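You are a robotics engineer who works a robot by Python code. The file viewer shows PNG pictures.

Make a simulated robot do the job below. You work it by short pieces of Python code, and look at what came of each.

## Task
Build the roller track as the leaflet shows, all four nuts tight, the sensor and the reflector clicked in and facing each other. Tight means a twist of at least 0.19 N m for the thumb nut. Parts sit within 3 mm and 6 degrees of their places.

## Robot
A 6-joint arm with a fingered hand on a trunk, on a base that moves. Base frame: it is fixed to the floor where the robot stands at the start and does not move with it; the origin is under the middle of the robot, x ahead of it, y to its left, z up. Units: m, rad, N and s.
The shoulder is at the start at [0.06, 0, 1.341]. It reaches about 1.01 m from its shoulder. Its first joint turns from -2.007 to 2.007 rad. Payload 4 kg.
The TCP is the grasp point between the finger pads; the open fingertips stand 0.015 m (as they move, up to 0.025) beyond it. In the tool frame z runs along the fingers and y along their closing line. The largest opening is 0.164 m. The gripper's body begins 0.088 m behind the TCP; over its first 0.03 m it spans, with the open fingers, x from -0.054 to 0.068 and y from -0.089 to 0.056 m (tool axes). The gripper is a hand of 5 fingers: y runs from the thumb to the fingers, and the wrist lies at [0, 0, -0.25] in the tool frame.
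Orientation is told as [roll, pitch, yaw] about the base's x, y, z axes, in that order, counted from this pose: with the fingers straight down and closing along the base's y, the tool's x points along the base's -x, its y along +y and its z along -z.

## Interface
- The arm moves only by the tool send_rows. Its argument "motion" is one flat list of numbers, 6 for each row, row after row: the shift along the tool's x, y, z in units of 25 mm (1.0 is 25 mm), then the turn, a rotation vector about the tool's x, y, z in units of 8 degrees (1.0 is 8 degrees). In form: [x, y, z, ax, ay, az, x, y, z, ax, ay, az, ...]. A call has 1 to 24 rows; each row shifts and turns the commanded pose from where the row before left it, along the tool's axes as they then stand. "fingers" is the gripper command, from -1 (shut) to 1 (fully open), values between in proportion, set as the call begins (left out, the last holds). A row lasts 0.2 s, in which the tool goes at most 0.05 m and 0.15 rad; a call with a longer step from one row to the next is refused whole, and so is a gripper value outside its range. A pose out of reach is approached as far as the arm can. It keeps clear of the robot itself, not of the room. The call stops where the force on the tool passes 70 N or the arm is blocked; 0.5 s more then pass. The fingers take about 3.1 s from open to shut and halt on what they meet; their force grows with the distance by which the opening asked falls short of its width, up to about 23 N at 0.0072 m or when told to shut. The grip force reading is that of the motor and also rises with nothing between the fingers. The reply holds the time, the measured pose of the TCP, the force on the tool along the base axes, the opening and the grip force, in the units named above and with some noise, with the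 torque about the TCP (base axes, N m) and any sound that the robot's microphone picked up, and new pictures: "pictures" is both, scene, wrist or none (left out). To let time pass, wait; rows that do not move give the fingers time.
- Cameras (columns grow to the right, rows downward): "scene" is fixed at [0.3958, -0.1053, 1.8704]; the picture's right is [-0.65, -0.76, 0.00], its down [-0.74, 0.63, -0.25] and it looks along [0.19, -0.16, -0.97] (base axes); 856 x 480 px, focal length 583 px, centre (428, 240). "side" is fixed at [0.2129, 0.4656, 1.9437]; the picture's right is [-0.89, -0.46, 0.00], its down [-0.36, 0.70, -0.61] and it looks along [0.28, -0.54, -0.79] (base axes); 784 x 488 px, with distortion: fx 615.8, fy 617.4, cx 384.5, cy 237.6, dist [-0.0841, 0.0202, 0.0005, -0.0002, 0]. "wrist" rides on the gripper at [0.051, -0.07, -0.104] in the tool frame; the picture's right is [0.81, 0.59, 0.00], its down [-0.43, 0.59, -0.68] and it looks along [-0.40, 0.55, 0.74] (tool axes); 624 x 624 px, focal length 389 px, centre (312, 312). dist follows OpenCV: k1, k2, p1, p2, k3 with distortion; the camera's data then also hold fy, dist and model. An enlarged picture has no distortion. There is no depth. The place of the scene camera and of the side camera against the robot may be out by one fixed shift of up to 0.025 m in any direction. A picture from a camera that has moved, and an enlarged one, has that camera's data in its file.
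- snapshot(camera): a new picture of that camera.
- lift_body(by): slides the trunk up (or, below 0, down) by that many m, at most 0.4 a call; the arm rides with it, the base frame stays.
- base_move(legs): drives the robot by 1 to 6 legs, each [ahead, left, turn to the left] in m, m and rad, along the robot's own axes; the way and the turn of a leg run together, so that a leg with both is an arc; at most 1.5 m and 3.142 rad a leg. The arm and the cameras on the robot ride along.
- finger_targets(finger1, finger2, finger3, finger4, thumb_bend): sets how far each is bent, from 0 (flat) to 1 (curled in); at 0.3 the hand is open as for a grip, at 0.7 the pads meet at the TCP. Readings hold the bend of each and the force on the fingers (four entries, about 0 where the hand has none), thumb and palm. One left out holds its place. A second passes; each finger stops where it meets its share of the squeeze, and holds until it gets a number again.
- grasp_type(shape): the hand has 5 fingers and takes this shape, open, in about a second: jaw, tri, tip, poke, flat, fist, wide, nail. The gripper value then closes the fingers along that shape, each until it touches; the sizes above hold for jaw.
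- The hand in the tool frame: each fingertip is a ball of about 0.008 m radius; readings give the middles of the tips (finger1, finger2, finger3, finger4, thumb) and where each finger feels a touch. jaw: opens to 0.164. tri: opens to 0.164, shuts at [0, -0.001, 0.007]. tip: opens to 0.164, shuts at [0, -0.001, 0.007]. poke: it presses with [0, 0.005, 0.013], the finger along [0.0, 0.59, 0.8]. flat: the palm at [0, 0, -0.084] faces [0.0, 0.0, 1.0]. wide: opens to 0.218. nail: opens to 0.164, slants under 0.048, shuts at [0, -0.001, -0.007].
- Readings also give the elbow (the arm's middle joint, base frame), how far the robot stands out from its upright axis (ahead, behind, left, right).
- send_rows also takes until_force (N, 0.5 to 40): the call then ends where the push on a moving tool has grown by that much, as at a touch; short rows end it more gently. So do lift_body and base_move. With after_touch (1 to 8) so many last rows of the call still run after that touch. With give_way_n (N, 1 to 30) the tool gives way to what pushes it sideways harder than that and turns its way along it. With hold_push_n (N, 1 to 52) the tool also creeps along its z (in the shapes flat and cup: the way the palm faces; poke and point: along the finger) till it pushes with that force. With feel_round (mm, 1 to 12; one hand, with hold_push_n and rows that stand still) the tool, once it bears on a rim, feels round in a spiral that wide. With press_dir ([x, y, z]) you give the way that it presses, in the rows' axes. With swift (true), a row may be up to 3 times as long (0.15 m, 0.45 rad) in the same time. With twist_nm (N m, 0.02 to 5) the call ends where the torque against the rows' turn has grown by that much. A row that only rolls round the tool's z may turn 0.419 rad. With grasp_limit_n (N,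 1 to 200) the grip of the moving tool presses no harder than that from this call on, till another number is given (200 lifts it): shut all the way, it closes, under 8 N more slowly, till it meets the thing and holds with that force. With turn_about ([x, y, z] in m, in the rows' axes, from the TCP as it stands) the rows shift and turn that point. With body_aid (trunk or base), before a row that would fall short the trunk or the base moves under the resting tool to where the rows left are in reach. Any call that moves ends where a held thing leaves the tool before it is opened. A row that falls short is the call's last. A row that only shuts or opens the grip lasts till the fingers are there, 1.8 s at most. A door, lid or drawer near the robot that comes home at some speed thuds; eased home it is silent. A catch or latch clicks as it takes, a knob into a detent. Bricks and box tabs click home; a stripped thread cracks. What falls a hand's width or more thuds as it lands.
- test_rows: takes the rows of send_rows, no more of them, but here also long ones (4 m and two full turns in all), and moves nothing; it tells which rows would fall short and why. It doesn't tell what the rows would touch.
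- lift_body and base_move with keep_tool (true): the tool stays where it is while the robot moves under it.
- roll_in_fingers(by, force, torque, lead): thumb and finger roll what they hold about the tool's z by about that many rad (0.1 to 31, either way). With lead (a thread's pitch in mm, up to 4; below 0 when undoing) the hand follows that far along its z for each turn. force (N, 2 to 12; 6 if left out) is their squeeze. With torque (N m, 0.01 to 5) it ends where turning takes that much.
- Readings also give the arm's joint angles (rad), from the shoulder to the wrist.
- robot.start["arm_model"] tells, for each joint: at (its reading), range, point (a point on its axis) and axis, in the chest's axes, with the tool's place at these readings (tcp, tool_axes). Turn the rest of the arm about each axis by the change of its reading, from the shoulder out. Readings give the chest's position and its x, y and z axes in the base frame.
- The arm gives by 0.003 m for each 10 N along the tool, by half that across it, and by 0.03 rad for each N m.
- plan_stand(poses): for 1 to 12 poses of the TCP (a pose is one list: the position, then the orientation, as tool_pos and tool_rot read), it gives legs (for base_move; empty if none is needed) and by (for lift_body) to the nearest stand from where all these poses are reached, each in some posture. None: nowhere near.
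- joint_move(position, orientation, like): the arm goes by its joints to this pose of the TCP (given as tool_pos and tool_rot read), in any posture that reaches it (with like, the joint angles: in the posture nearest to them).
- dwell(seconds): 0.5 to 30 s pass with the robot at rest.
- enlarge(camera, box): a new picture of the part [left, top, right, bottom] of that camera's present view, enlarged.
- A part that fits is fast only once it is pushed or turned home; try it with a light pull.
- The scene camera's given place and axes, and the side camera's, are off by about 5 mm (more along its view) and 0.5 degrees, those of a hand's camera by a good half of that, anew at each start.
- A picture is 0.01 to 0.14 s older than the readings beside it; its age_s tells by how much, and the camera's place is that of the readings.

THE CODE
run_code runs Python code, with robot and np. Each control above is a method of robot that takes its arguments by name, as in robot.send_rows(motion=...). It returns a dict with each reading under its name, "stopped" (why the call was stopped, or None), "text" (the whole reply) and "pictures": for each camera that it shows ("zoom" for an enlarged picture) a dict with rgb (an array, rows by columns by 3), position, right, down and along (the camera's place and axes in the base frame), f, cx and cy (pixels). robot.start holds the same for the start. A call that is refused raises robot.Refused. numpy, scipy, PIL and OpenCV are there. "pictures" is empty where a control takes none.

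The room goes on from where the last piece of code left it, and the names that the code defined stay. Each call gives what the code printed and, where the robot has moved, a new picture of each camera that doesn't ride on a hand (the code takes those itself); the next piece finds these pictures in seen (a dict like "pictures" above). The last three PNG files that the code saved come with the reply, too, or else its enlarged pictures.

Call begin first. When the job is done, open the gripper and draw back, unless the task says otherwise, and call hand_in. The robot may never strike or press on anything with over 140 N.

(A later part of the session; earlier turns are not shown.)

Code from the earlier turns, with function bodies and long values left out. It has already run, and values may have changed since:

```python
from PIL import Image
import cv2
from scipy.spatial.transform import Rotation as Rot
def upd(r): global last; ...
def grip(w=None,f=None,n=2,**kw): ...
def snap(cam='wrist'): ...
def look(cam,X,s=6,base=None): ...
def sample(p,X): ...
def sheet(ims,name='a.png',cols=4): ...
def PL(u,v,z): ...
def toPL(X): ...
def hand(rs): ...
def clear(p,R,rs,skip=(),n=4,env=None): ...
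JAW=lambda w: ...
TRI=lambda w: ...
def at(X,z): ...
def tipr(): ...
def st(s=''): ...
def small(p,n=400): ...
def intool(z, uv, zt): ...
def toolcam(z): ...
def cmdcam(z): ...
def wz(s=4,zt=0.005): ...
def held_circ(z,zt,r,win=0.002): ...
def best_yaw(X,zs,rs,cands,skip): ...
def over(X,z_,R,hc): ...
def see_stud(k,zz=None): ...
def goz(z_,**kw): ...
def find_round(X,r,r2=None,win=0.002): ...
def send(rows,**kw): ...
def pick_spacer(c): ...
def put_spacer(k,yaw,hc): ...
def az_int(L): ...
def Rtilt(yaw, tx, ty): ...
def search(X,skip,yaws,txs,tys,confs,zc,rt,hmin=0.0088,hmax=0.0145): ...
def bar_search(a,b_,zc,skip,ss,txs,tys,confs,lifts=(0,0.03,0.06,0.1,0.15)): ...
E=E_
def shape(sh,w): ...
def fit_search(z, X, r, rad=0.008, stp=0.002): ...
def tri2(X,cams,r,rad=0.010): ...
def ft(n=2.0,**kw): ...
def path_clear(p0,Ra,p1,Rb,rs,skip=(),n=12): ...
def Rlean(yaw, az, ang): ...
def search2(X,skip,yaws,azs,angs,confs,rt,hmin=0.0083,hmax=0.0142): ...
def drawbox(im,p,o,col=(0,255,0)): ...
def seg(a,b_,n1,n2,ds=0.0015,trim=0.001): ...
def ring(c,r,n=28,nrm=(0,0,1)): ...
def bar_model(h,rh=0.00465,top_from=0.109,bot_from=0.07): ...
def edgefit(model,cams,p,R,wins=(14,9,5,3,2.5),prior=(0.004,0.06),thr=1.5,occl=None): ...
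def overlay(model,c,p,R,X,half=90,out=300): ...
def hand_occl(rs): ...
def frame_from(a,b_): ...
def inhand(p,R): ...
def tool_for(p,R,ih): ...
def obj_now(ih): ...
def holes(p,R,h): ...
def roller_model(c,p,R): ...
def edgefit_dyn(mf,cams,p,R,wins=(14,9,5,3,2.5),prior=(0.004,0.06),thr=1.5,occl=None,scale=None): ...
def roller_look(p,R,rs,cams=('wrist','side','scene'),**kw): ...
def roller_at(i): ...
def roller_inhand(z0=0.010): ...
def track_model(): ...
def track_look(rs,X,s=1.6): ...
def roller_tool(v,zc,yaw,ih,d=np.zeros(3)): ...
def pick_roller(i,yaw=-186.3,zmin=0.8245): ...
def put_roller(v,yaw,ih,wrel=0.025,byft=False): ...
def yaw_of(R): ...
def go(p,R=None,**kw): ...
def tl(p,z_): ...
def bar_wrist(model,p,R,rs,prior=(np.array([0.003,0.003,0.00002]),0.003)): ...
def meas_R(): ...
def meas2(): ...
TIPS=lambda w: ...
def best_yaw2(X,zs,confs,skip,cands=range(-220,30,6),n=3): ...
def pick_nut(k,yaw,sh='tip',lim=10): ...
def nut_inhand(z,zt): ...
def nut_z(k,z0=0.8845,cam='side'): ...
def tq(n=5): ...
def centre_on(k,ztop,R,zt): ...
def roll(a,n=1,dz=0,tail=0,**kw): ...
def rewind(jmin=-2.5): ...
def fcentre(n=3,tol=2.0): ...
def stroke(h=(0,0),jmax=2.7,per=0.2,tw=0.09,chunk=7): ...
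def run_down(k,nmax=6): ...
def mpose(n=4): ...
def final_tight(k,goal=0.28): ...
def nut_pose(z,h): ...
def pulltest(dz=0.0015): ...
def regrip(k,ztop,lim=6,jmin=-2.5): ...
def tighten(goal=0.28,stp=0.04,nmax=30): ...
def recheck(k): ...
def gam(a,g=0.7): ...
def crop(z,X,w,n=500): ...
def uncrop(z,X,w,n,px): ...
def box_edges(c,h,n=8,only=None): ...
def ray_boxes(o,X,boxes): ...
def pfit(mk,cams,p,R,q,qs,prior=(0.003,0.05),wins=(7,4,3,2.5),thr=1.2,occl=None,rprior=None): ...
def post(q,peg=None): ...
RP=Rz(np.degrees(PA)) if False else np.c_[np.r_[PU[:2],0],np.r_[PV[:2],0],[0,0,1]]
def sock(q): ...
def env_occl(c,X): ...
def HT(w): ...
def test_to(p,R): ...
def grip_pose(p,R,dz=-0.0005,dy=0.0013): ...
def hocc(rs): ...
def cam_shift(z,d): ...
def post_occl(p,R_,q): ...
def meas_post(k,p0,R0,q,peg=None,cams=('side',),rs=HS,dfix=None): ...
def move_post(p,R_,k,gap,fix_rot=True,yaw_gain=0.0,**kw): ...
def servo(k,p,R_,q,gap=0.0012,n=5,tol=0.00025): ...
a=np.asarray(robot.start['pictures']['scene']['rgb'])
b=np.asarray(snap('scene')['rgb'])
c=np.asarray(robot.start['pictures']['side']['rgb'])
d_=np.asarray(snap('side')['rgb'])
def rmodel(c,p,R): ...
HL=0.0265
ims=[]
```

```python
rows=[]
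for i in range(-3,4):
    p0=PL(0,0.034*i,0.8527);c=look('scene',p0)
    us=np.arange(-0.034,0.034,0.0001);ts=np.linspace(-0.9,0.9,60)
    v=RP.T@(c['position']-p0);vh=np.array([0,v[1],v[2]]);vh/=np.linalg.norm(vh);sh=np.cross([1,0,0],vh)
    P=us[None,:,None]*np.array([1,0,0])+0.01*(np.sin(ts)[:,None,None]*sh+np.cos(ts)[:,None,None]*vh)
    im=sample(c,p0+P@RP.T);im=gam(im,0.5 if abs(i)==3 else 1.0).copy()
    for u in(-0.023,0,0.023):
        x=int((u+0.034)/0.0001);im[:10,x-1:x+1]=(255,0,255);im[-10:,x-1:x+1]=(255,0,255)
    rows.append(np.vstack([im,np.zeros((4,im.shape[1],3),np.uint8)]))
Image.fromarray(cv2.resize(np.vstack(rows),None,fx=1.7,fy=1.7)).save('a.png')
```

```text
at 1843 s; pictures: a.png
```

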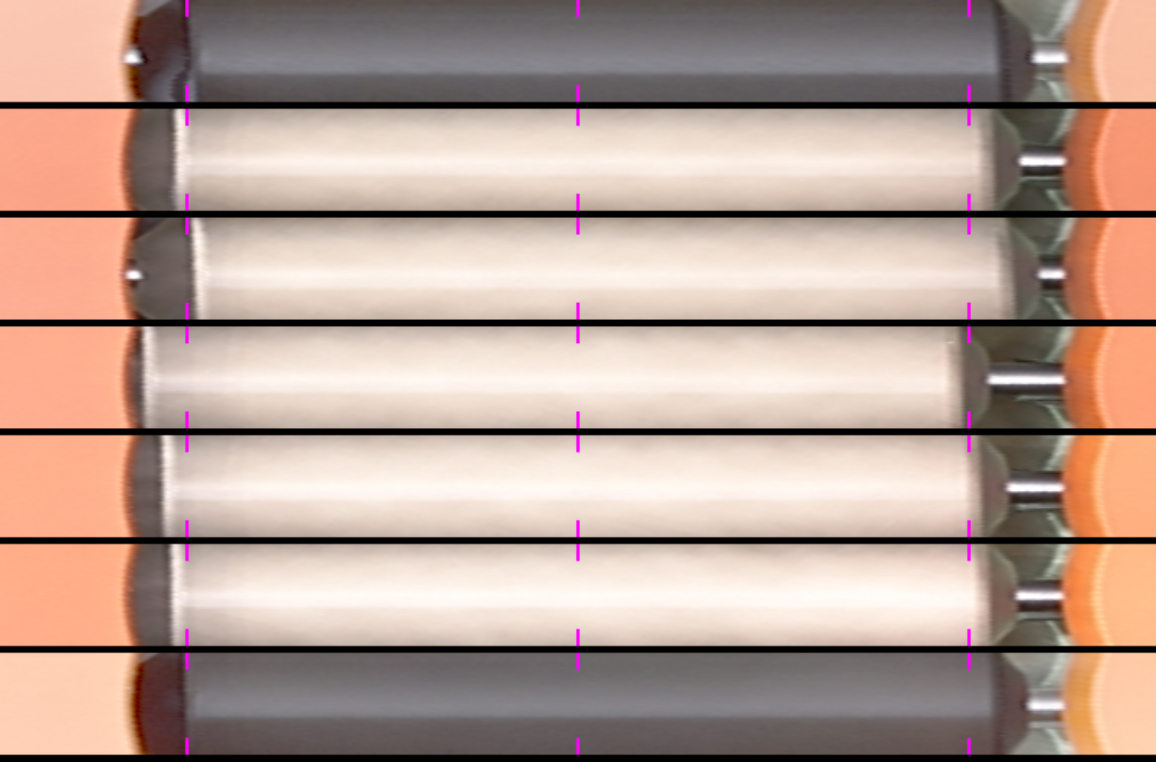

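```python
go([0.44,-0.42,1.10],step=0.02,tail=1)
grip(f=1,n=3);grip(f=1,n=3);st('end')
r=upd(robot.dwell(seconds=2));print([l for l in r['text'].split('\n') if 'heard' in l])
z=look('side',PL(0,0,0.85),s=3);Image.fromarray(z['rgb']).save('a.png')
```

```text
end pos [ 0.4386 -0.4175  1.0994] F [-0.08, -0.23, -0.14] w 0.1636 g 0.0 ff [0.0, 0.0, 0.1, 0.0, 0.1, 0.0] tips [90.6 90.2 90.3 89.9 90.2] [6.9 7.1 7.  6.9 6.7]
[]
at 1850 s; pictures: scene, side, a.png
```

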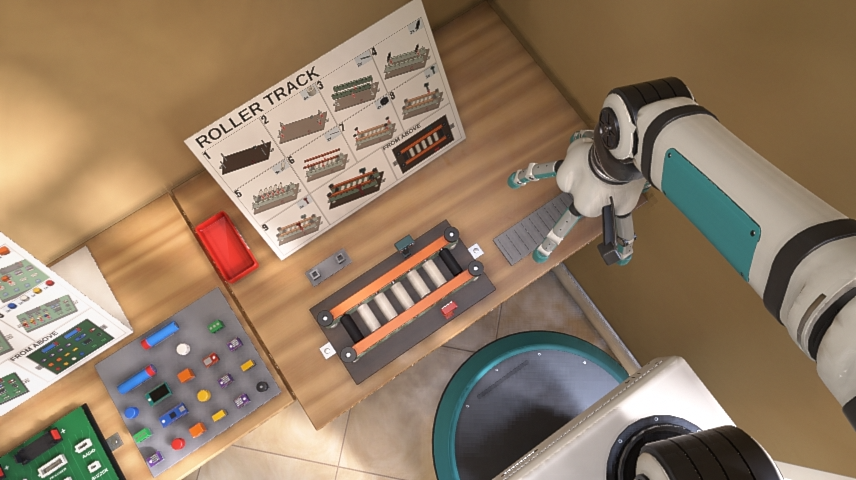

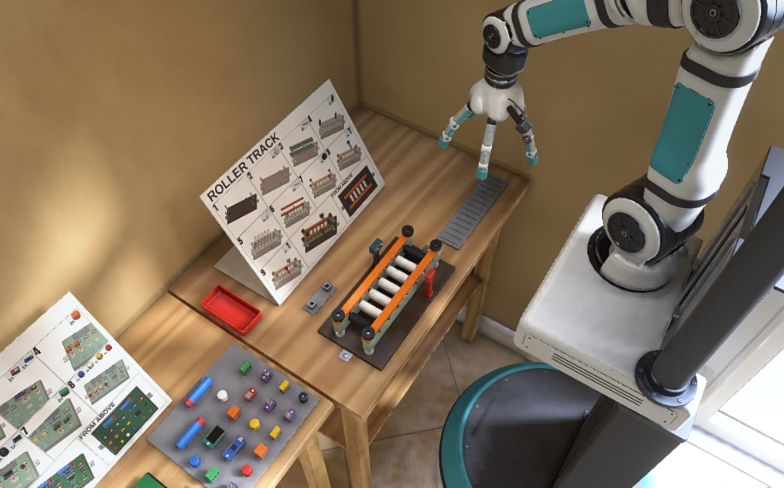

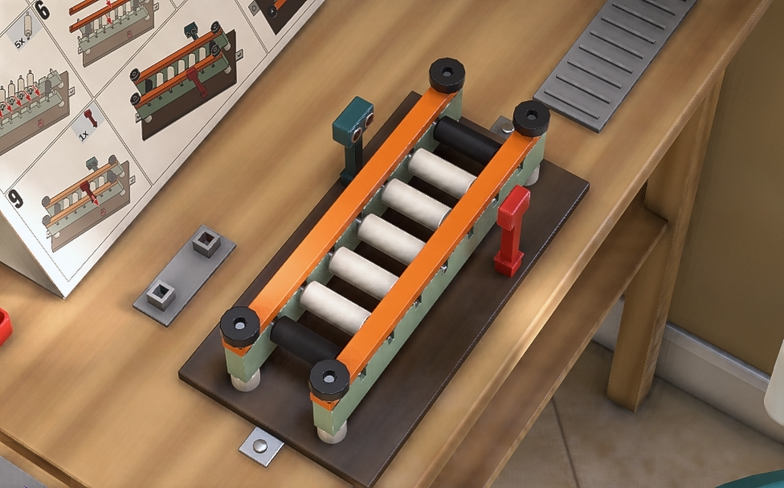

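Request:
hand_in()

```text
Handed in.
```

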